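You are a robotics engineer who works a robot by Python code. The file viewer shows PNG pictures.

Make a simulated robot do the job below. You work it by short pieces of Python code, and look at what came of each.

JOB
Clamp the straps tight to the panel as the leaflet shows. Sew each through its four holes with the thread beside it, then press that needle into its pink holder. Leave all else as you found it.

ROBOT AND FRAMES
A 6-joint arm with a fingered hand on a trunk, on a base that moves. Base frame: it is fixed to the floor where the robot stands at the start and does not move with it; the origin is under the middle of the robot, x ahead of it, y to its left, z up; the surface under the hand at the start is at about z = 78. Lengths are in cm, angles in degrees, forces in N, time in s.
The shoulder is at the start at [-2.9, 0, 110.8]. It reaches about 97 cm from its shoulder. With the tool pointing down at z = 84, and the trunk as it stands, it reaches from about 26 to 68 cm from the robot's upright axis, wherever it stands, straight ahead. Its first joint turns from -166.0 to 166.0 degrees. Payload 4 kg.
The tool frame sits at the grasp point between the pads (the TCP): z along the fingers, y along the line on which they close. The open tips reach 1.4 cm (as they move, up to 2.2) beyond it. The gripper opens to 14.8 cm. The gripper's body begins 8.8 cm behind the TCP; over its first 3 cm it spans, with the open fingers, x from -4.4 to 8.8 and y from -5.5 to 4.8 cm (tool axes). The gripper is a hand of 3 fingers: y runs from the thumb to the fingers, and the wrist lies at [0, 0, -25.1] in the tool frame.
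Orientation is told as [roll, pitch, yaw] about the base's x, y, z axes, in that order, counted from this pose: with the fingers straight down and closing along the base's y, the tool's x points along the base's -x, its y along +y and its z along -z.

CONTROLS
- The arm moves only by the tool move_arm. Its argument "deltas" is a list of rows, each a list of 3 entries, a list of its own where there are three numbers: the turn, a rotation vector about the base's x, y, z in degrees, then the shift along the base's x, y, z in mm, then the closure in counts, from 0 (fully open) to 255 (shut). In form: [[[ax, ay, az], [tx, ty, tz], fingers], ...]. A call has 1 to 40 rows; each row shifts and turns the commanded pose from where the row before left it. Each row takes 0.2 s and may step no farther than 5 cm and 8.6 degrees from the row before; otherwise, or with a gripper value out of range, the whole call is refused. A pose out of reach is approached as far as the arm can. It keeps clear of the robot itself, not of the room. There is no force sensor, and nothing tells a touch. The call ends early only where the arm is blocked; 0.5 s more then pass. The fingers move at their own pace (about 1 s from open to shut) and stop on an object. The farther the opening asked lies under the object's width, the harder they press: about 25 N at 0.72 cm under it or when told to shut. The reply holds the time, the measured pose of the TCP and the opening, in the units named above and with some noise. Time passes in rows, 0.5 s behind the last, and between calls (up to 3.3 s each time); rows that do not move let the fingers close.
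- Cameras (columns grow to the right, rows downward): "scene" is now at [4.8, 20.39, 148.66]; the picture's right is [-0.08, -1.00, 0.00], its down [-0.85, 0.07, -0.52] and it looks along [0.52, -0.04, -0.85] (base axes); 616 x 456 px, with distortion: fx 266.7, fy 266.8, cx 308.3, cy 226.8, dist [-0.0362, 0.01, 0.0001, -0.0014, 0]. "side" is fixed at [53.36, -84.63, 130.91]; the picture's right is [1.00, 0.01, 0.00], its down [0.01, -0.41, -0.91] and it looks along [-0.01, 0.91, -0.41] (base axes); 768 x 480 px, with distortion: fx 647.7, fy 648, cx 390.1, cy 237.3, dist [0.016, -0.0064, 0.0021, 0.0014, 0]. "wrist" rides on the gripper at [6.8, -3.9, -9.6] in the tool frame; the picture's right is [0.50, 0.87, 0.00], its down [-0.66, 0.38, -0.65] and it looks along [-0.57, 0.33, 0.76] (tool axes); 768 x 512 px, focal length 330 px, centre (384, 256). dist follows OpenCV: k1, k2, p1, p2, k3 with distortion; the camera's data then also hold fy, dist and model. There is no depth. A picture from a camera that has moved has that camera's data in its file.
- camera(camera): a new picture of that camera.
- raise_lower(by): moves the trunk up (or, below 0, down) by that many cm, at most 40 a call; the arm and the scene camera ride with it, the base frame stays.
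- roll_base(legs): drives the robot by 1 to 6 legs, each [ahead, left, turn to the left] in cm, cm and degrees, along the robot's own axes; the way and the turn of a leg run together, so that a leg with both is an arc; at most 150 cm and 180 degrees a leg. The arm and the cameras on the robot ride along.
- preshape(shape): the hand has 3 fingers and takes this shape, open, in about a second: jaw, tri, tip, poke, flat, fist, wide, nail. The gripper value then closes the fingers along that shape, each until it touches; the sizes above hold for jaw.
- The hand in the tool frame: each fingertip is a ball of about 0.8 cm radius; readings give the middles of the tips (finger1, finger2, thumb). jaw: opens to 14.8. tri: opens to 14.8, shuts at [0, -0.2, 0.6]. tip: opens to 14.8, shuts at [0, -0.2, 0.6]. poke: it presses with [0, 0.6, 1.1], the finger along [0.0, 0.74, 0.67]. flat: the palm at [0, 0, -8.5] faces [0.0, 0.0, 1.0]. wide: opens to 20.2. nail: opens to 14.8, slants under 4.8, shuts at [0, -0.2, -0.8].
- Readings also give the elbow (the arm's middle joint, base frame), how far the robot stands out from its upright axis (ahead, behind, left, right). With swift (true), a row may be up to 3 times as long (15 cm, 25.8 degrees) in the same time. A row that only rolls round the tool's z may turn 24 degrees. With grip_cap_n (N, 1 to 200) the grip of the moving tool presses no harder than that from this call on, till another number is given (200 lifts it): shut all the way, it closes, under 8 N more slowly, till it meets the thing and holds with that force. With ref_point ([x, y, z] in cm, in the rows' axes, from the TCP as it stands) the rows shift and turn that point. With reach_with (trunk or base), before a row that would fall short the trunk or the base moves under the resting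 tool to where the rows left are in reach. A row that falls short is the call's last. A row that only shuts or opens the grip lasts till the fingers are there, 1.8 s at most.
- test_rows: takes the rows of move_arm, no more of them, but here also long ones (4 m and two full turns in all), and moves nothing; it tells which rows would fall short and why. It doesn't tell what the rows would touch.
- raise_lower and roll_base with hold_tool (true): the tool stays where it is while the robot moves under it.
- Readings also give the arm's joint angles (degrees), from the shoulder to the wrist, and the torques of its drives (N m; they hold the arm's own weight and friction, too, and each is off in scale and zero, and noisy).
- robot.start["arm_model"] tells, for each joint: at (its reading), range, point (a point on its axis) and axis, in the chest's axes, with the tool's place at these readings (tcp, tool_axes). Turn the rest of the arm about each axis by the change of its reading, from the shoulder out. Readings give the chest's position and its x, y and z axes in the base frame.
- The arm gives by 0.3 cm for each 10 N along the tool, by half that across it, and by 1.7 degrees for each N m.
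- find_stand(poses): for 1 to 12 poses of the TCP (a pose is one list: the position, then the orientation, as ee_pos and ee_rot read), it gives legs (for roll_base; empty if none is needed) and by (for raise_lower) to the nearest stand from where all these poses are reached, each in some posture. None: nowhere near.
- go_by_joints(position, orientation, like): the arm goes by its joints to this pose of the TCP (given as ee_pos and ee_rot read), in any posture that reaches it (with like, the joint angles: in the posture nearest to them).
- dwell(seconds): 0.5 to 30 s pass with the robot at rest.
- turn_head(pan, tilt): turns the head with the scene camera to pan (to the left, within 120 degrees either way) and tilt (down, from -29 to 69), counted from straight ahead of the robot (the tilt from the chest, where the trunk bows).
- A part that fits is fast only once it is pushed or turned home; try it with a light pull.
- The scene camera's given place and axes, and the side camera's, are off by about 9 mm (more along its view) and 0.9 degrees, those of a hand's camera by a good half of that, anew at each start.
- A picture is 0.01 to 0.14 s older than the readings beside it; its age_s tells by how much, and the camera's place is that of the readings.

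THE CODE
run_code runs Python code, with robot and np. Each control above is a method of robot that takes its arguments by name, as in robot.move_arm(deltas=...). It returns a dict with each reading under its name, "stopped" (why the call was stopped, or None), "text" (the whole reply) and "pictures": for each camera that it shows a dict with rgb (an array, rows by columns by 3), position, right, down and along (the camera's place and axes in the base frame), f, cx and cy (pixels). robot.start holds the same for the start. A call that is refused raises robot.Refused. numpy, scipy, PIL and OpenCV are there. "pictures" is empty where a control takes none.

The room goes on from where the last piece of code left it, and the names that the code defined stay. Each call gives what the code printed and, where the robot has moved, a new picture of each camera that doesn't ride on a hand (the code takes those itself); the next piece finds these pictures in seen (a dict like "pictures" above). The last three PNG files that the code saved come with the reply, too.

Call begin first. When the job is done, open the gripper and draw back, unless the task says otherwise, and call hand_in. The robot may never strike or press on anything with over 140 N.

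Request:
begin()

```text
The code runs in /workdir/runs/start0.
t: 0.0
ee_pos: [37.96, -15.41, 105.49]
ee_rot: [0.0, 0.0, 0.0]
grip_width: 14.79
shape: jaw
fingertips: [[7.13, 4.1, 0.57], [-7.13, 4.11, 0.59], [0.02, -8.19, 0.58]]
joint angles: [22.4, 5.8, 0.0, 109.3, 3.8, 57.1, -114.3]
joint torques: [0.61, -10.76, 0.43, -9.2, -0.25, -0.03, -0.1]
elbow: [9.29, -2.96, 146.4]
trunk travel left (down, up): [-25.9, 5.8]
robot x, y, heading: [-0.2, -0.0, 0.3]
stands out: [46.2, 28.8, 34.0, 26.0]
chest position: [-6.02, -0.1, 111.2]
chest axes: [[0.9891, 0.0, -0.1474], [0.0, 1.0, 0.0], [0.1474, 0.0, 0.9891]]
head pan, tilt: [-4.6, 58.6]
at 0 s; pictures: scene, side
```

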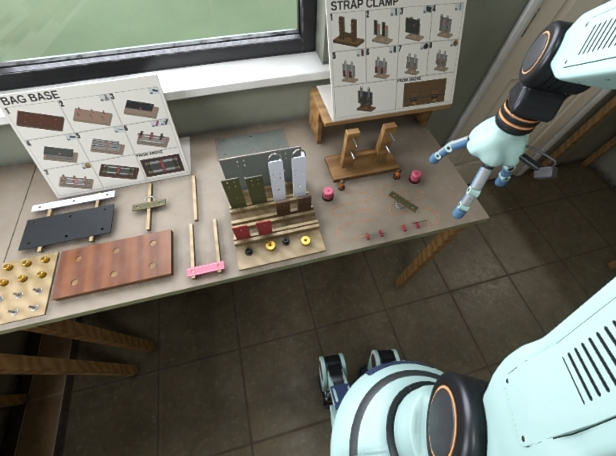

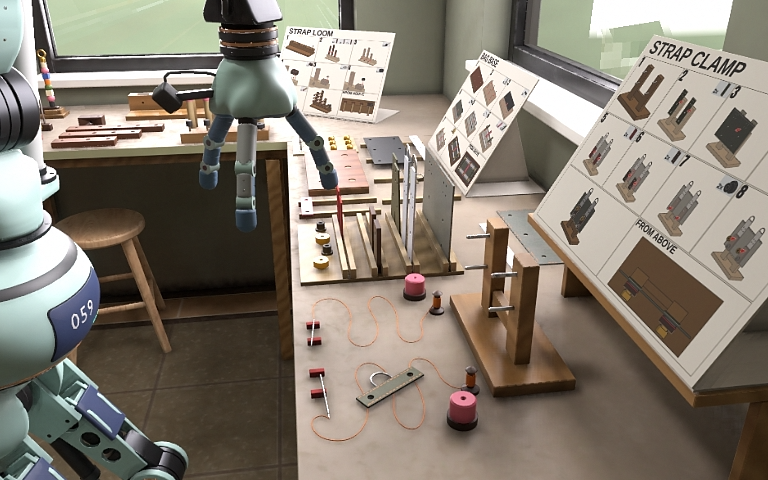

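```python
import numpy as np, cv2, json
from PIL import Image
s=robot.start
print({k:v for k,v in s.items() if k not in('pictures',)})
r=robot.camera(camera='wrist')
print(r['text'])
p=r['pictures']['wrist']
print({k:v for k,v in p.items() if k!='rgb'})
Image.fromarray(p['rgb']).save('w.png')
p=s['pictures']['scene']
print({k:v for k,v in p.items() if k!='rgb'})
Image.fromarray(p['rgb']).crop((200,0,500,290)).resize((1200,1160),Image.LANCZOS).save('s.png')
p=s['pictures']['side']
print({k:v for k,v in p.items() if k!='rgb'})
Image.fromarray(p['rgb']).crop((280,30,768,480)).resize((488*3,450*3),Image.LANCZOS).save('d.png')
```

```text
{'stopped': None, 'text': 't: 0.0\nee_pos: [37.96, -15.41, 105.49]\nee_rot: [0.0, 0.0, 0.0]\ngrip_width: 14.79\nshape: jaw\nfingertips: [[7.13, 4.1, 0.57], [-7.13, 4.11, 0.59], [0.02, -8.19, 0.58]]\njoint angles: [22.4, 5.8, 0.0, 109.3, 3.8, 57.1, -114.3]\njoint torques: [0.61, -10.76, 0.43, -9.2, -0.25, -0.03, -0.1]\nelbow: [9.29, -2.96, 146.4]\ntrunk travel left (down, up): [-25.9, 5.8]\nrobot x, y, heading: [-0.2, -0.0, 0.3]\nstands out: [46.2, 28.8, 34.0, 26.0]\nchest position: [-6.02, -0.1, 111.2]\nchest axes: [[0.9891, 0.0, -0.1474], [0.0, 1.0, 0.0], [0.1474, 0.0, 0.9891]]\nhead pan, tilt: [-4.6, 58.6]', 't': 0.0, 'ee_pos': [37.96, -15.41, 105.49], 'ee_rot': [0.0, 0.0, 0.0], 'grip_width': 14.79, 'shape': 'jaw', 'fingertips': [[7.13, 4.1, 0.57], [-7.13, 4.11, 0.59], [0.02, -8.19, 0.58]], 'joint angles': [22.4, 5.8, 0.0, 109.3, 3.8, 57.1, -114.3], 'joint torques': [0.61, -10.76, 0.43, -9.2, -0.25, -0.03, -0.1], 'elbow': [9.29, -2.96, 146.4], 'trunk travel left (down, up)': [-25.9, 5.8], 'robot x, y, heading': [-0.2, -0.0, 0.3], 'stands out': [46.2, 28.8, 34.0, 26.0], 'chest position': [-6.02, -0.1, 111.2], 'chest axes': [[0.9891, 0.0, -0.1474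], [0.0, 1.0, 0.0], [0.1474, 0.0, 0.9891]], 'head pan, tilt': [-4.6, 58.6], 'arm_model': {'at': [22.4, 5.78, 0.0, 109.29, 3.84, 57.13, -114.27], 'range': [[-164.0, 164.0], [-84.0, 118.0], [0.0, 0.0], [2.0, 147.0], [-164.0, 164.0], [-115.0, 115.0], [-172.0, 172.0]], 'point': [[3.0, 0.0, -16.75], [3.0, 0.0, 0.0], [4.05, -0.43, 11.17], [9.98, -2.88, 36.87], [20.74, -7.31, 35.62], [40.42, -15.42, 25.67], [41.45, -15.42, 18.74]], 'axis': [[0.0, 0.0, -1.0], [0.3811, 0.9245, 0.0], [0.0, 0.0, 0.0], [0.3811, 0.9245, 0.0], [0.8374, -0.3452, -0.4237], [0.4065, 0.9117, 0.0606], [0.1476, -0.0001, -0.989]], 'slides': [False, False, False, False, False, False, False], 'tcp': [44.12, -15.43, 0.87], 'tool_axes': [[-0.989, -0.0001, -0.1476], [-0.0001, 1.0, -0.0001], [0.1476, -0.0001, -0.989]]}}
taken
{'position': array([ 31.14, -19.29, 115.26]), 'right': array([-5.006e-01,  8.657e-01, -8.000e-04]), 'down': array([0.6549, 0.3792, 0.6537]), 'along': array([ 0.5662,  0.3268, -0.7567]), 'f': 330.2, 'cx': 384.0, 'cy': 256.0, 'age_s': 0.027}
{'position': array([  4.8 ,  20.39, 148.66]), 'right': array([-0.0807, -0.9967,  0.    ]), 'down': array([-0.8505,  0.0689, -0.5214]), 'along': array([ 0.5197, -0.0421, -0.8533]), 'f': 266.7, 'cx': 308.3, 'cy': 226.8, 'fy': 266.8, 'dist': array([-0.0362,  0.01  ,  0.0001, -0.0014,  0.    ]), 'model': 'radial', 'age_s': 0.029}
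{'position': array([ 53.36, -84.63, 130.91]), 'right': array([0.9999, 0.0142, 0.    ]), 'down': array([ 0.0059, -0.4135, -0.9105]), 'along': array([-0.0129,  0.9104, -0.4136]), 'f': 647.7, 'cx': 390.1, 'cy': 237.3, 'fy': 648.0, 'dist': array([ 0.016 , -0.0064,  0.0021,  0.0014,  0.    ]), 'model': 'radial', 'age_s': 0.055}
at 0 s; pictures: w.png, s.png, d.png
```

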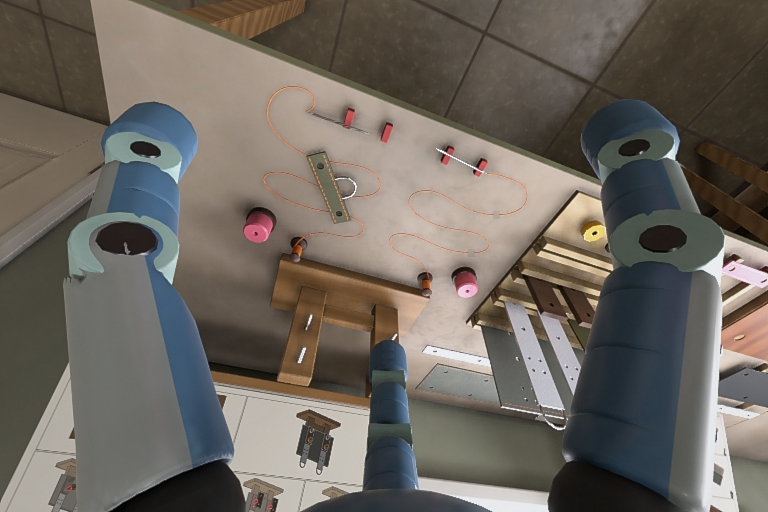

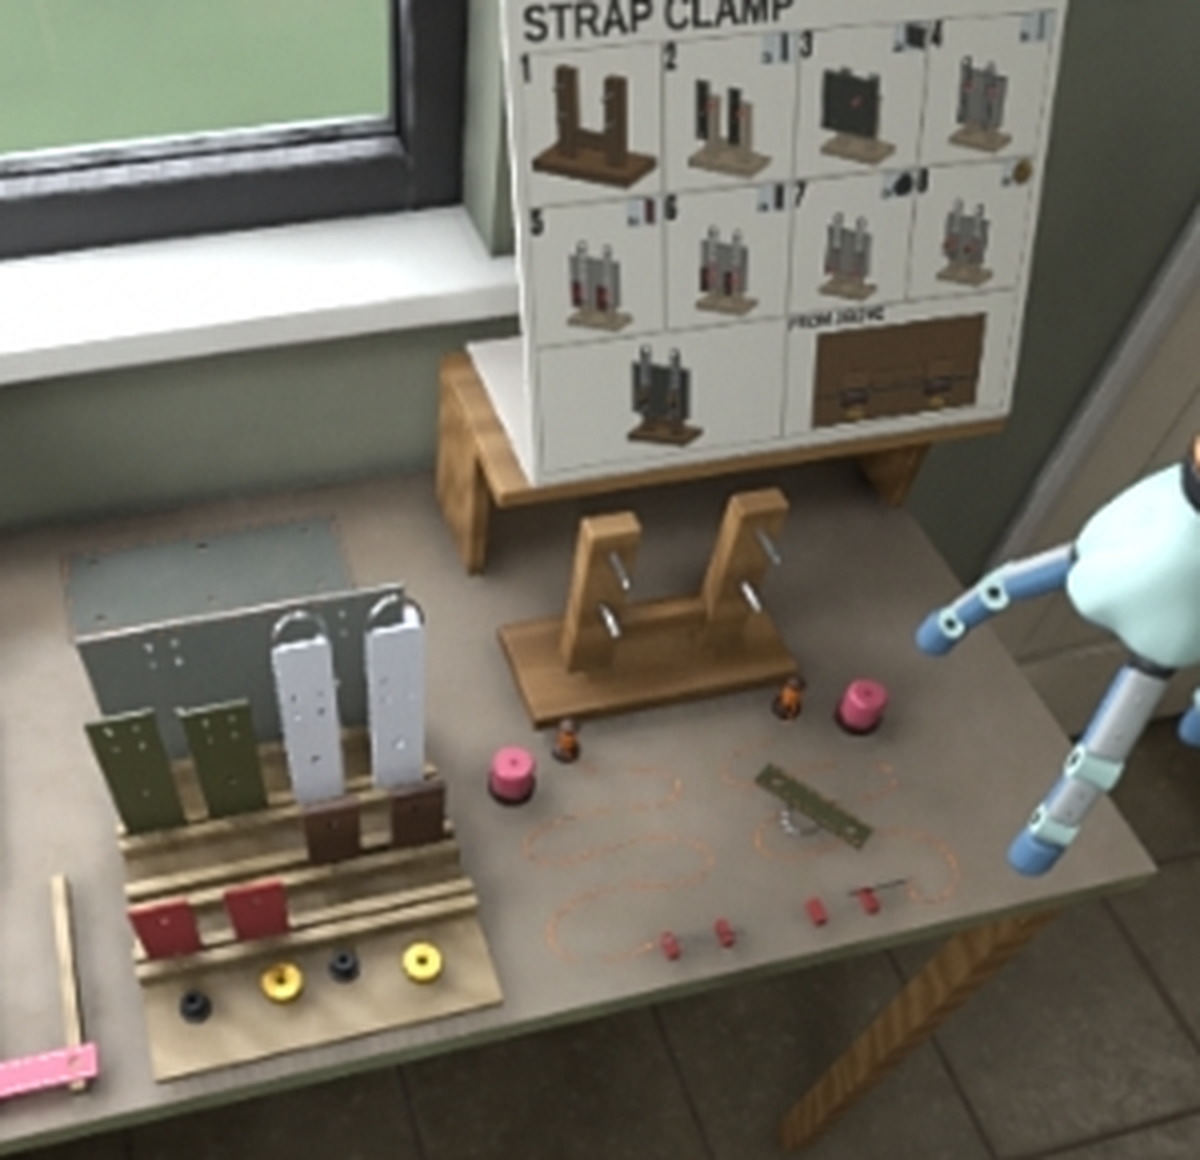

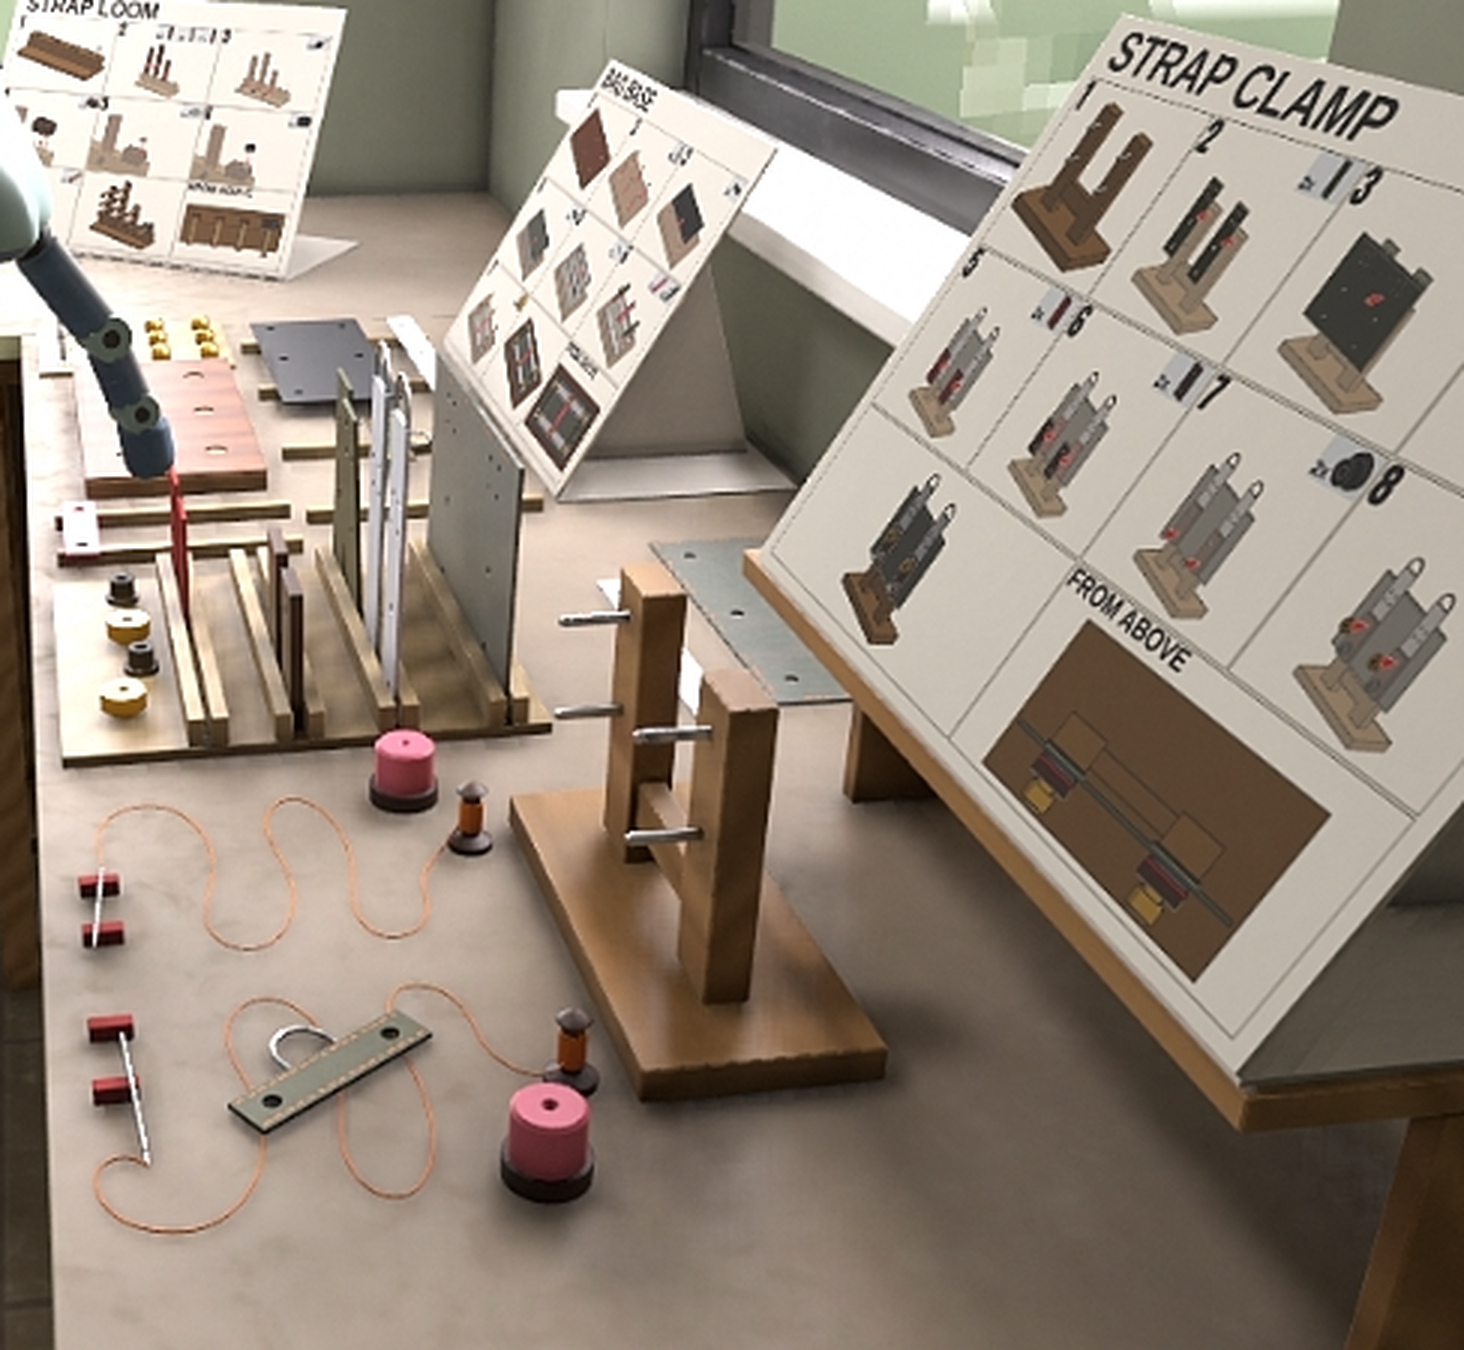

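```python
from scipy.spatial.transform import Rotation as Rot
import time
np.set_printoptions(precision=2,suppress=True,linewidth=150)
R0=np.diag([-1.,1,-1])
def rpy2R(rpy): return Rot.from_euler('xyz',rpy,degrees=True).as_matrix()@R0
def R2rpy(R): return Rot.from_matrix(R@R0.T).as_euler('xyz',degrees=True)
def unit(v): v=np.array(v,float); return v/np.linalg.norm(v)
def camK(p): return np.array([[p['f'],0,p['cx']],[0,p.get('fy',p['f']),p['cy']],[0,0,1.]])
def camR(p): return np.array([p['right'],p['down'],p['along']],float).T
def ray(p,uv):
    d=np.array(p.get('dist',np.zeros(5)),float)
    x=cv2.undistortPoints(np.array([[uv]],float),camK(p),d)[0,0]
    return np.array(p['position'],float),unit(camR(p)@np.array([x[0],x[1],1]))
def proj(p,X):
    X=np.atleast_2d(np.array(X,float))
    Xc=(X-p['position'])@camR(p)
    d=np.array(p.get('dist',np.zeros(5)),float)
    uv,_=cv2.projectPoints(Xc,np.zeros(3),np.zeros(3),camK(p),d)
    return uv[:,0].squeeze()
def onz(p,uv,z):
    o,d=ray(p,uv); return o+d*(z-o[2])/d[2]
def onplane(p,uv,P,n):
    o,d=ray(p,uv); return o+d*np.dot(np.array(P)-o,n)/np.dot(d,n)
def tri(obs):
    A=np.zeros((3,3));b=np.zeros(3)
    for p,uv in obs:
        o,d=ray(p,uv);M=np.eye(3)-np.outer(d,d);A+=M;b+=M@o
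    X=np.linalg.solve(A,b)
    return X,[np.round(proj(p,X)-np.array(uv),1) for p,uv in obs]
PIC={}
PIC['w0']=r['pictures']['wrist'];PIC['s0']=s['pictures']['scene'];PIC['d0']=s['pictures']['side']
S=lambda u,v:(200+u/4-.4,v/4-.4)
D=lambda u,v:(280+u/3-.33,30+v/3-.33)
for n,a,b,c in [('pinkL',S(514,762),D(405,741),(466,289)),('pinkR',S(866,693),D(549,1104),(257,232)),
  ('pin UL',S(625,586),D(560,621),None),('pin LL',S(617,634),D(556,712),None),('pin UR',S(777,561),D(634,735),(299,362)),('pin LR',S(757,609),D(627,838),(306,329)),
  ('base FL',S(535,722),D(511,797),None),('base FR',S(795,662),D(640,1072),None),('leaf BL',S(537,484),D(762,548),None),('leaf BR',S(1010,415),D(1243,1084),None),
  ('nutR',S(423,961),D(124,688),(594,232)),('rack FR',S(500,1000),D(62,762),None)]:
    o=[(PIC['s0'],a),(PIC['d0'],b)]+([(PIC['w0'],c)] if c else [])
    print(n,*tri(o))
```

```text
pinkL [56.76  9.43 81.69] [array([1.4, 5.1]), array([ 4.4, -3. ]), array([-1.2,  5.3])]
pinkR [ 61.99 -20.84  81.45] [array([0.8, 5. ]), array([ 6.5, -5.3]), array([-3. ,  4.7])]
pin UL [64.03  1.08 93.13] [array([1. , 4.2]), array([ 6.2, -6.1])]
pin LL [64.08  0.93 88.26] [array([1.1, 3.9]), array([ 6.2, -5.8])]
pin UR [ 66.03 -10.78  93.53] [array([0.6, 2.9]), array([ 6.9, -9.2]), array([-0.4, -5.5])]
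pin LR [ 66.24 -10.7   88.51] [array([0.9, 2.8]), array([ 8.1, -9.5]), array([ 0.2, -5.7])]
base FL [62.67  6.87 80.1 ] [array([1.2, 3.7]), array([ 6.1, -5.2])]
base FR [ 66.84 -16.61  80.44] [array([1.7, 4.8]), array([10.7, -8.8])]
leaf BL [74.4   6.52 94.71] [array([0.7, 3.6]), array([ 4.7, -5.6])]
leaf BR [ 81.55 -34.96  93.97] [array([0.4, 3.8]), array([ 9.5, -9.5])]
nutR [40.39 17.85 80.54] [array([1.8, 4.6]), array([ 3.8, -2.3]), array([-1.6,  4.6])]
rack FR [37.86 12.42 78.79] [array([1.9, 4. ]), array([ 6.7, -3.8])]
at 0 s; pictures: none, as the robot has not moved
```

```python
import pickle
class St: pass
st=St(); st.p=np.array(s['ee_pos'],float); st.R=rpy2R(s['ee_rot']); st.g=0; st.last=s
def meas(r=None):
    r=r or st.last
    return np.array(r['ee_pos'],float),rpy2R(r['ee_rot'])
def sync(r=None):
    if r is not None: st.last=r
    st.p,st.R=meas()
def mkrows(p0,Ra,p1,Rb,g,step=3.0,rstep=7.0):
    dp=np.array(p1,float)-p0; rv=Rot.from_matrix(Rb@Ra.T).as_rotvec(degrees=True)
    n=int(max(1,np.ceil(np.linalg.norm(dp)/step-1e-9),np.ceil(np.linalg.norm(rv)/rstep-1e-9)))
    return [[list(map(float,rv/n)),list(map(float,dp*10/n)),int(g)] for i in range(n)]
def rep(r):
    p,R=meas(r)
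    e=Rot.from_matrix(R@st.R.T).as_rotvec(degrees=True)
    print('t%.0f'%r['t'],'pos',p,'rot',np.array(r['ee_rot']),'err',p-st.p,e,'w',r['grip_width'],'q',r['joint angles'],('STOP '+str(r['stopped'])) if r['stopped'] else '')
def path(wps,step=3.0,rstep=7.0,v=True,**kw):
    rows=[];p,R,g=st.p,st.R,st.g
    for w in wps:
        p1=p if w[0] is None else np.array(w[0],float); R1=R if len(w)<2 or w[1] is None else w[1]
        if len(w)>2 and w[2] is not None: g=w[2]
        rows+=mkrows(p,R,p1,R1,g,step,rstep); p,R=p1,R1
    for i in range(0,len(rows),40):
        r=robot.move_arm(deltas=rows[i:i+40],**kw); st.last=r
        if r['stopped']:
            st.p,st.R,st.g=p,R,g; rep(r); print(r['text']); sync(); raise RuntimeError('stopped '+str(r['stopped']))
    st.p,st.R,st.g=p,R,g
    if v: rep(r)
    return r
def go(p=None,R=None,g=None,**kw): return path([(p,R,g)],**kw)
def rel(d,**kw): return go(st.p+np.array(d,float),**kw)
def test(wps):
    rows=[];p,R=st.p,st.R
    for p1,R1 in wps:
        rows+=mkrows(p,R,p1,R1,st.g,1000,1000);p,R=np.array(p1,float),R1
    return robot.test_rows(deltas=rows)['text']
def shot(name,cam='wrist',save=None,rot=False):
    r=robot.camera(camera=cam); p=dict(r['pictures'][cam]); 
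    p['tp'],p['tR']=meas(); p['cp'],p['cR']=st.p.copy(),st.R.copy(); p['cam']=cam; p['tips']=st.last['fingertips']
    PIC[name]=p
    if save:
        im=Image.fromarray(p['rgb'])
        if rot: im=im.rotate(180)
        im.resize((im.width*2,im.height*2),Image.BICUBIC).save(save)
    return p
def crop(p,box,sc,fn,rot=False):
    if isinstance(p,str): p=PIC[p]
    im=Image.fromarray(p['rgb']).crop(box); im=im.resize((int(im.width*sc),int(im.height*sc)),Image.BICUBIC)
    if rot: im=im.rotate(180)
    im.save(fn)
CP=np.array([6.8,-3.9,-9.6]); CR=(PIC['w0']['rgb'] is not None) and R0.T@camR(PIC['w0'])
print(CR, R0.T@(PIC['w0']['position']-st.p))
def lookpose(campos,target,up=(0,0,-1)):
    # picture's "up" roughly along up
    a=unit(np.array(target,float)-campos); d=-np.array(up,float); d=unit(d-a*np.dot(a,d)); rt=np.cross(d,a)
    R=np.array([rt,d,a]).T@CR.T
    R=Rot.from_matrix(R).as_matrix()
    return np.array(campos,float)-R@CP,R
p1,R1=lookpose([57,-17,122],[86,-13,107]); print(p1,R2rpy(R1),R1)
print(test([([40,-15,115],R0),(p1,R1)]))
```

```text
[[ 0.5  -0.65 -0.57]
 [ 0.87  0.38  0.33]
 [ 0.   -0.65  0.76]] [ 6.82 -3.88 -9.77]
[ 67.77 -15.54 116.04] [ 11.5  -18.94 -24.1 ] [[-0.86  0.34  0.37]
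 [ 0.39  0.92  0.05]
 [-0.32  0.19 -0.93]]
every row is in reach
fingertips at the last pose, as now bent (base frame): [[63.2, -9.0, 114.0], [75.5, -14.5, 118.6], [65.1, -23.1, 114.0]]
at 0 s; pictures: scene, side
```

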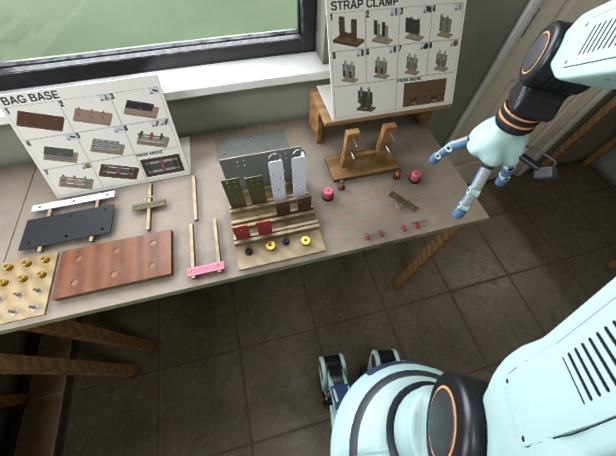

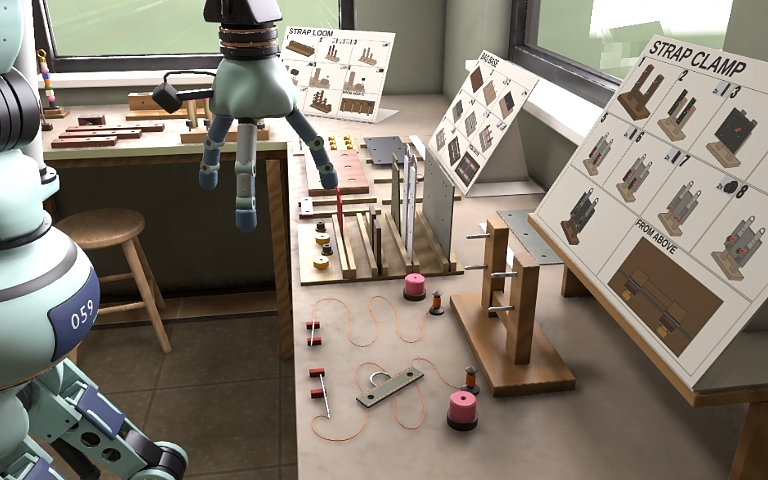

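```python
print(tri([(PIC['s0'],S(527,58)),(PIC['d0'],D(1095,80))]))
path([([40,-15,115],R0),(p1-[3,0,0],R1)])
p=shot('L1',save='w.png',rot=True)
print(p['tR'].T@(p['position']-p['tp']), p['tR'].T@camR(p))
```

```text
(array([ 87.44,   7.46, 117.86]), [array([0., 6.]), array([ 4.6, -9.1])])
t3 pos [ 64.7  -15.6  116.06] rot [ 11.6 -18.8 -24.1] err [-0.07 -0.06  0.02] [0.15 0.09 0.03] w 14.79 q [17.5, 29.7, 0.0, 56.3, 12.8, 66.4, -87.8] 
[ 6.8  -3.79 -9.64] [[ 0.5  -0.65 -0.57]
 [ 0.87  0.38  0.33]
 [ 0.   -0.65  0.76]]
at 3 s; pictures: scene, side, w.png
```

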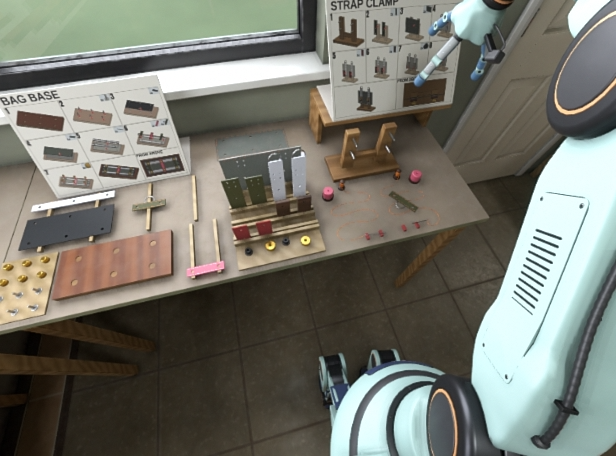

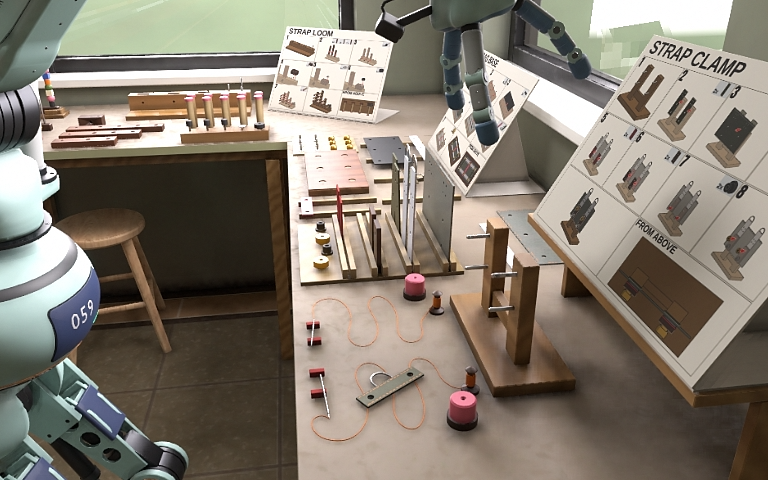

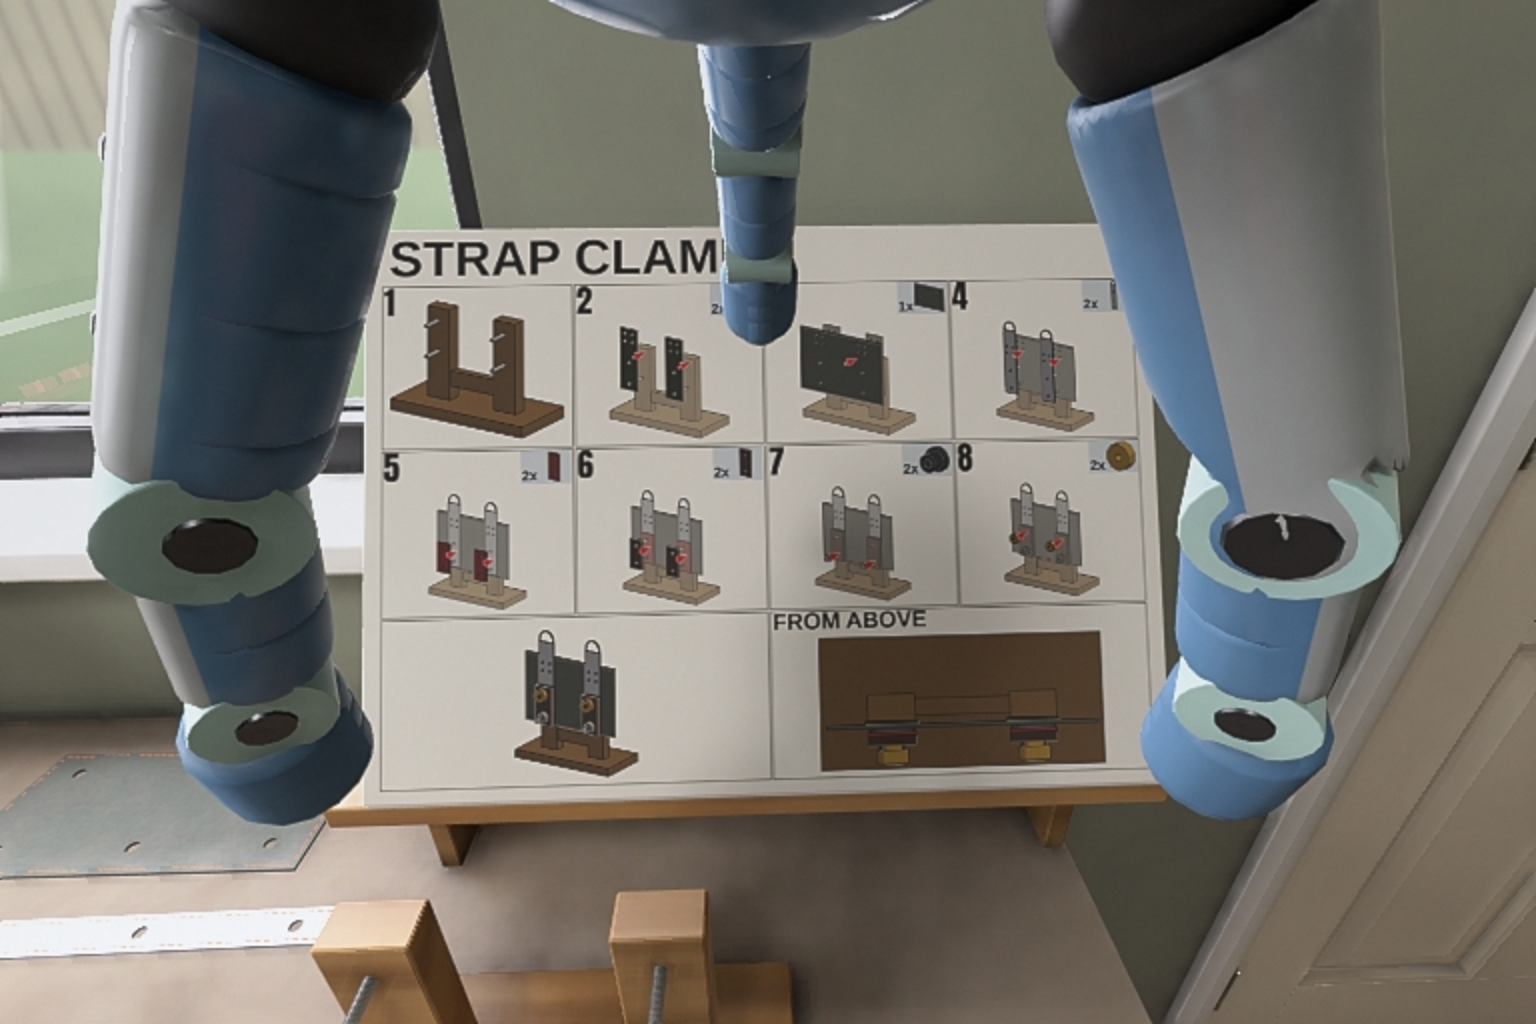

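```python
pa,Ra=lookpose([56,-5,120],[84,-8,107]); go(pa,Ra); shot('L2',save='w.png',rot=True)
pa,Ra=lookpose([59,-25,119],[86,-20,107]); go(pa,Ra); shot('L3',save='w2.png',rot=True)
sift=cv2.SIFT_create()
def match(a,b,ratio=.7):
    ka,da=sift.detectAndCompute(cv2.cvtColor(a['rgb'],cv2.COLOR_RGB2GRAY),None)
    kb,db=sift.detectAndCompute(cv2.cvtColor(b['rgb'],cv2.COLOR_RGB2GRAY),None)
    m=cv2.BFMatcher().knnMatch(da,db,k=2)
    return [(np.array(ka[x.queryIdx].pt),np.array(kb[x.trainIdx].pt)) for x,y in m if x.distance<ratio*y.distance and np.linalg.norm(np.array(ka[x.queryIdx].pt)-np.array(kb[x.trainIdx].pt))>3]
P=[]
for a,b in (('L1','L2'),('L1','L3'),('L2','L3')):
    for u,v in match(PIC[a],PIC[b]):
        X,e=tri([(PIC[a],u),(PIC[b],v)])
        if np.abs(e).max()<3 and 70<X[0]<100 and 96<X[2]<122 and -35<X[1]<8: P.append(X)
P=np.array(P);print(len(P))
for i in range(4):
    c=P.mean(0);n=np.linalg.svd(P-c)[2][2];d=(P-c)@n;P=P[np.abs(d)<2*d.std()]
n=n*np.sign(n[2]);print(c,n,d.std()); LC,LN=c,n
```

```text
t4 pos [ 66.97  -6.2  114.69] rot [ 12.6 -21.  -38.4] err [-0.07  0.    0.19] [-0.21  0.08  0.04] w 14.79 q [5.4, 27.5, 0.0, 62.6, 0.4, 57.0, -59.2] 
t6 pos [ 70.07 -23.11 113.71] rot [ 13.4 -22.1 -22.1] err [ 0.04 -0.13 -0.01] [-0.16 -0.13  0.03] w 14.79 q [23.4, 48.4, 0.0, 26.7, 17.5, 75.6, -94.2] 
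399
[ 86.16  -9.18 110.24] [-0.86 -0.15  0.49] 0.10089928065358426
at 6 s; pictures: scene, side, w.png, w2.png
```

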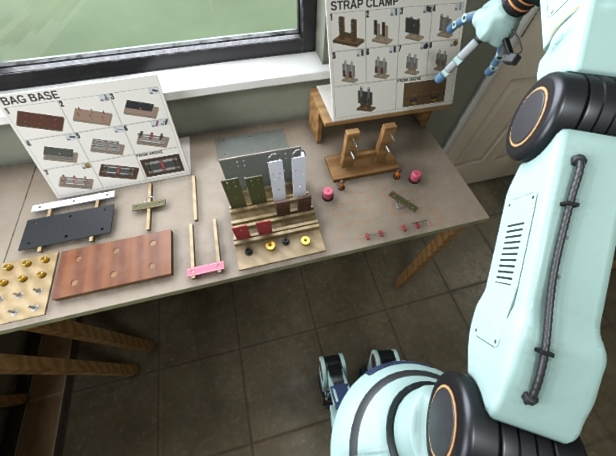

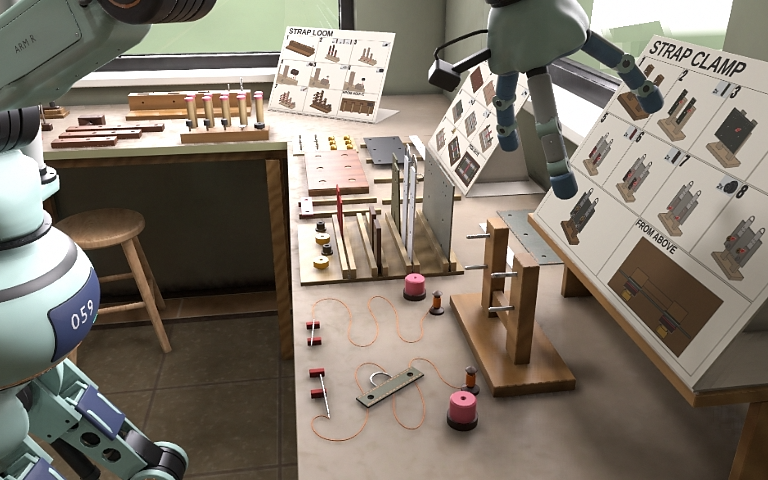

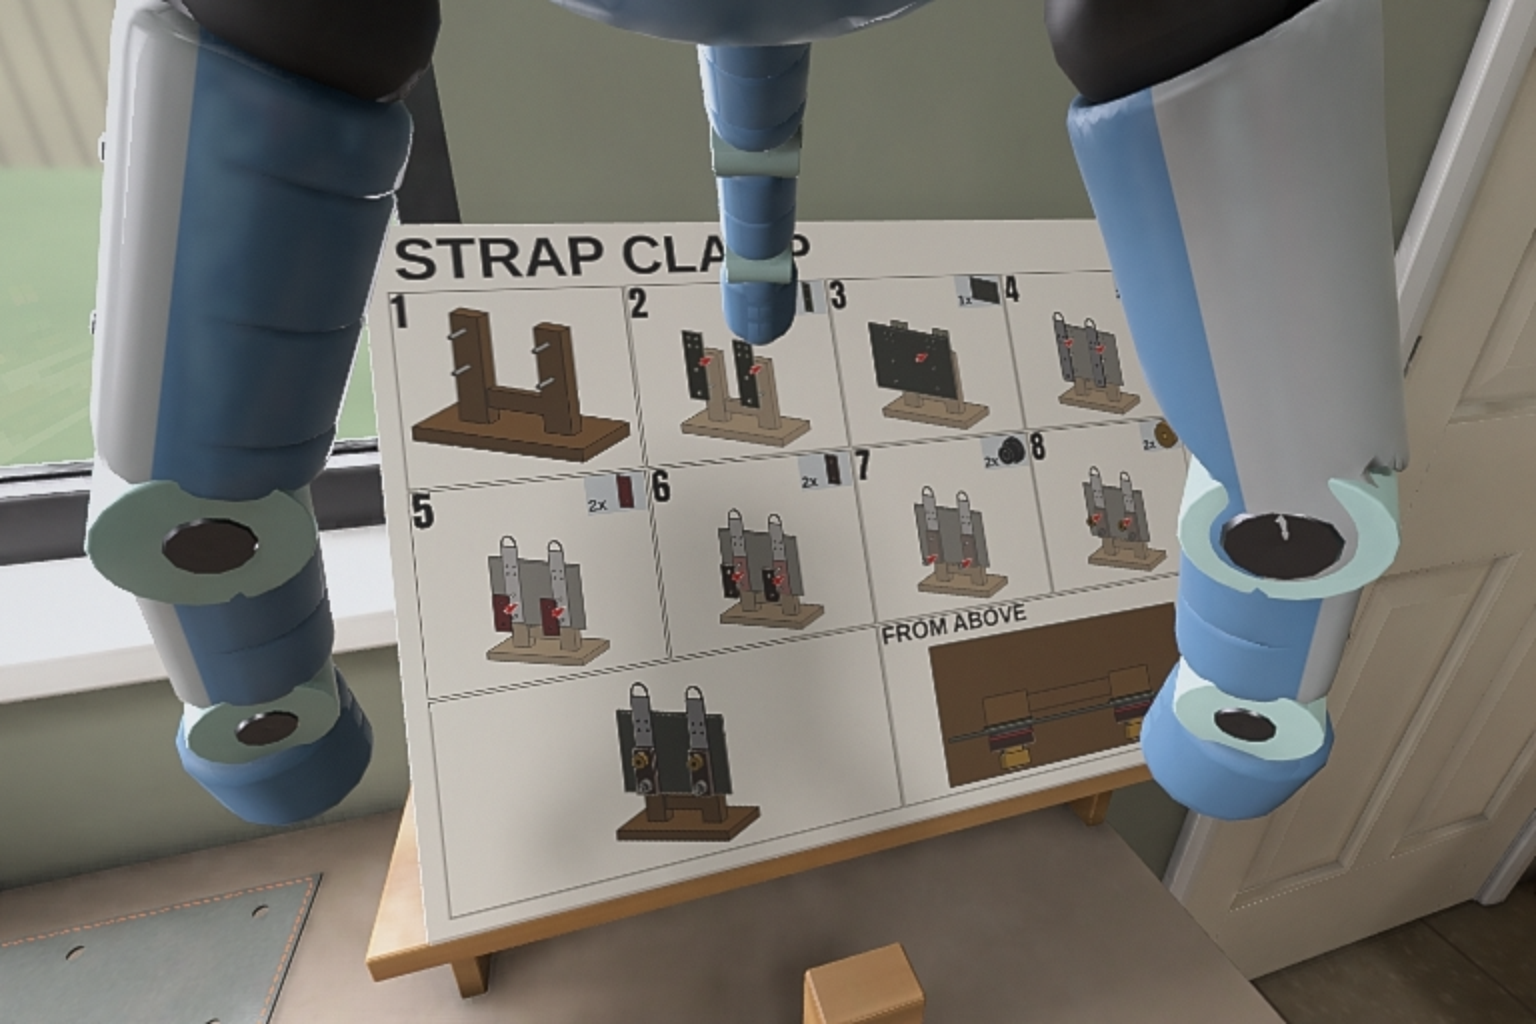

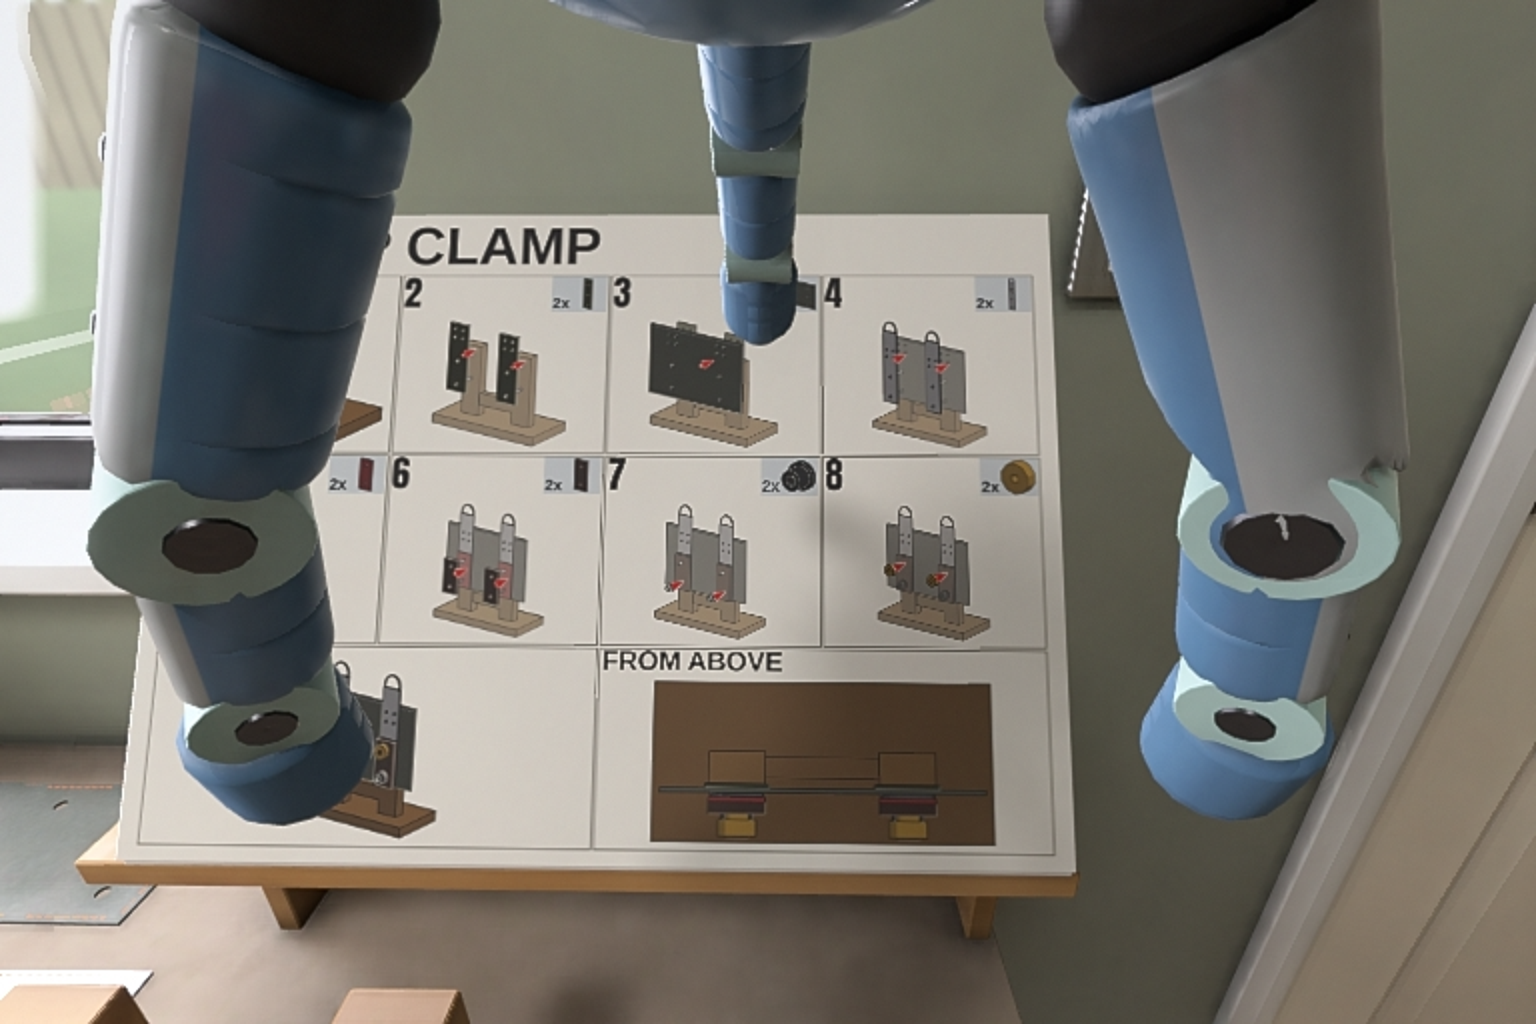

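```python
LU=unit(np.cross([0,0,1],LN)); LV=np.cross(LN,LU); print(LU,LV)
def rect(p,C,U,V,w,h,ppc):
    xs=(np.arange(int(w*ppc))+.5)/ppc-w/2; ys=h/2-(np.arange(int(h*ppc))+.5)/ppc
    X=C+xs[None,:,None]*U+ys[:,None,None]*V
    Xc=(X-p['position'])@camR(p)
    mx=(p['f']*Xc[...,0]/Xc[...,2]+p['cx']).astype('f4'); my=(p['f']*Xc[...,1]/Xc[...,2]+p['cy']).astype('f4')
    return cv2.remap(p['rgb'],mx,my,cv2.INTER_CUBIC)
cells={k:onplane(PIC['L1'],(767.5-u/2,511.5-v/2),LC,LN) for k,(u,v) in dict(c2=(670,375),c3=(858,375),c4=(1045,375),c5=(477,545),c6=(670,545),c7=(862,540),c8=(1050,540),fin=(575,700),top=(960,720)).items()}
print(cells)
# tool orientation: z = -LN tilted, camera on the lower side
zt=-LN; cdir=unit([6.8,-3.9,0]); 
def frame(z,cside):
    z=unit(z); c=unit(cside-z*np.dot(z,cside)); A=np.array([c,np.cross(z,c),z]).T
    B=np.array([cdir,np.cross([0,0,1],cdir),[0,0,1]]).T
    return A@B.T
RL=frame(zt,-LV); print(R2rpy(RL))
poses={k:c+LN*5.2+LV*3.0 for k,c in cells.items()}
for k in poses: print(k,poses[k],test([(poses[k],RL)])[:200])
```

```text
[ 0.17 -0.99  0.  ] [0.49 0.08 0.87]
{'c2': array([ 87.15,  -7.18, 112.56]), 'c3': array([ 88.78, -16.99, 112.45]), 'c4': array([ 90.43, -26.9 , 112.35]), 'c5': array([ 81.18,   2.  , 104.94]), 'c6': array([ 82.78,  -7.82, 104.78]), 'c7': array([ 84.52, -17.72, 104.85]), 'c8': array([ 86.12, -27.58, 104.68]), 'fin': array([78.1 , -3.58, 97.94]), 'top': array([ 80.73, -23.34,  96.62])}
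[ 41.17 -48.93 -39.46]
c2 [ 84.16  -7.69 117.74] every row is in reach
fingertips at the last pose, as now bent (base frame): [[81.4, -1.0, 114.0], [88.6, -6.9, 124.7], [83.8, -15.0, 114.0]]
c3 [ 85.79 -17.5  117.63] would fall short: row 1 (row 1: the arm is stretched; short by 3.0 cm and 6.0 degrees; the last pose is in reach with the trunk moved by 5.0 cm; with reach_with the robot looks for a place from which 
c4 [ 87.44 -27.41 117.53] would fall short: row 1 (row 1: the arm is stretched; short by 16.0 cm and 30.0 degrees; no clear posture reaches the last pose from here; it does with the base 20.0 cm ahead and 0.0 to the left; with
c5 [ 78.19   1.49 110.12] every row is in reach
fingertips at the last pose, as now bent (base frame): [[75.4, 8.1, 106.3], [82.6, 2.2, 117.1], [77.9, -5.9, 106.4]]
c6 [ 79.78  -8.33 109.96] every row is in reach
fingertips at the last pose, as now bent (base frame): [[77.0, -1.7, 106.2], [84.2, -7.6, 116.9], [79.5, -15.7, 106.2]]
c7 [ 81.52 -18.23 110.02] every row is in reach
fingertips at the last pose, as now bent (base frame): [[78.8, -11.6, 106.2], [86.0, -17.5, 117.0], [81.2, -25.6, 106.3]]
c8 [ 83.13 -28.1  109.86] would fall short: row 1 (row 1: the arm is stretched; short by 1.4 cm and 3.0 degrees; the last pose is in reach with the trunk moved by 5.0 cm; with reach_with the robot looks for a place from which 
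fin [ 75.11  -4.1  103.12] would fall short: row 1 (row 1: joint 6 at its end (1 is at the shoulder); short by 1.8 cm and 3.0 degrees; another posture of the arm reaches the last pose; with reach_with the robot looks for a plac
top [ 77.74 -23.86 101.8 ] every row is in reach
fingertips at the last pose, as now bent (base frame): [[75.0, -17.2, 98.0], [82.2, -23.1, 108.7], [77.4, -31.2, 98.1]]
at 6 s; pictures: scene, side
```

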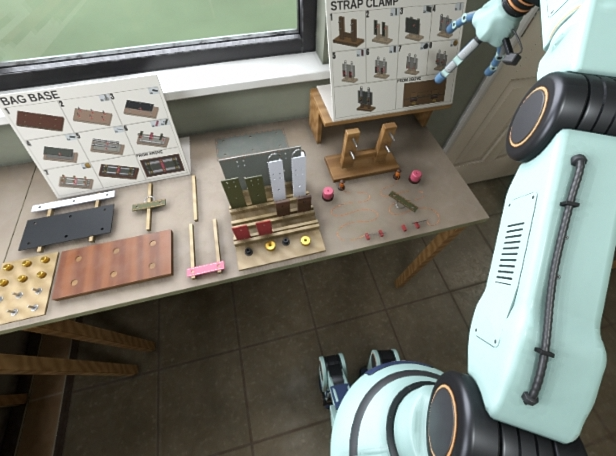

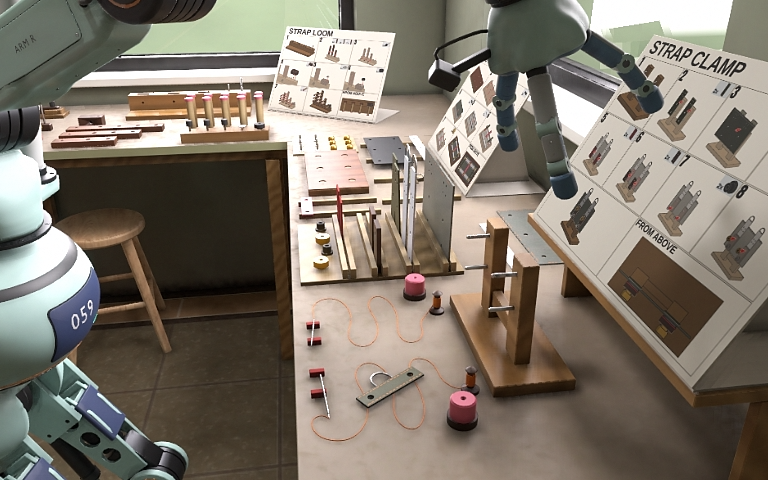

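```python
ims={}
RL2=frame(unit(-LN-0.3*LV),-LV)
seq=[('c7',poses['c7']+[0,-2,0],RL),('top',poses['top']+LV*2+LN*.5,RL),('c6',poses['c6']+[0,2,0],RL),('c2',poses['c2']+[0,-2,0]-LV*2,RL),('fin',poses['fin']+LV*2+LN*1.5,RL2)]
go(st.p+[-3,3,0],RL)
for k,pp,RR in seq:
    go(pp,RR); shot('l_'+k)
go(st.p+[-12,0,10],R1)
def R_(k,c,w=10,h=9,ppc=70): return rect(PIC['l_'+k],cells[c],LU,LV,w,h,ppc)
Image.fromarray(np.vstack([np.hstack([R_('c2','c2'),R_('c2','c3')]),np.hstack([R_('c6','c5'),R_('c6','c6')])])).save('a.png')
Image.fromarray(np.vstack([np.hstack([R_('c7','c7'),R_('c7','c8')]),R_('top','top',20,9)])).save('b.png')
Image.fromarray(R_('fin','fin',10,9,120)).save('c.png')
```

```text
t8 pos [ 66.68 -20.03 113.84] rot [ 41.1 -48.9 -39.7] err [-0.35 -0.05  0.12] [-0.01  0.05 -0.29] w 14.79 q [27.4, 22.9, 0.0, 91.0, 87.1, 33.5, -163.0] 
t9 pos [ 81.14 -20.3  110.1 ] rot [ 41.2 -48.9 -39.5] err [-0.38 -0.07  0.08] [ 0.04  0.01 -0.01] w 14.79 q [21.7, 47.1, 0.0, 52.3, 64.5, 31.9, -134.6] 
t10 pos [ 78.28 -24.01 103.69] rot [ 41.2 -49.2 -39.7] err [-0.01 -0.25 -0.09] [-0.15 -0.22 -0.21] w 14.79 q [25.4, 48.5, 0.0, 61.0, 81.1, 32.2, -155.1] 
t12 pos [ 79.68  -6.55 110.03] rot [ 41.2 -49.2 -39.7] err [-0.1  -0.22  0.07] [-0.15 -0.22 -0.21] w 14.79 q [9.7, 37.0, 0.0, 71.1, 77.0, 17.8, -145.1] 
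t13 pos [ 83.27  -9.94 116.09] rot [ 41.3 -49.  -39.7] err [ 0.08 -0.08  0.09] [ 0.03 -0.11 -0.14] w 14.79 q [12.6, 42.6, 0.0, 50.5, 47.5, 27.8, -113.9] 
t14 pos [ 74.68  -4.23 105.67] rot [ 25.4 -36.9 -28.4] err [-0.12 -0.08  0.07] [-0.05 -0.1   0.24] w 14.79 q [7.1, 34.5, 0.0, 73.3, 31.3, 24.4, -100.9] 
t16 pos [ 62.82  -4.16 115.78] rot [ 11.7 -19.2 -24.1] err [ 0.02 -0.01  0.18] [ 0.07 -0.31  0.07] w 14.79 q [6.2, 21.1, 0.0, 70.9, 7.3, 58.1, -76.5]
at 16 s; pictures: scene, side, a.png, b.png, c.png
```

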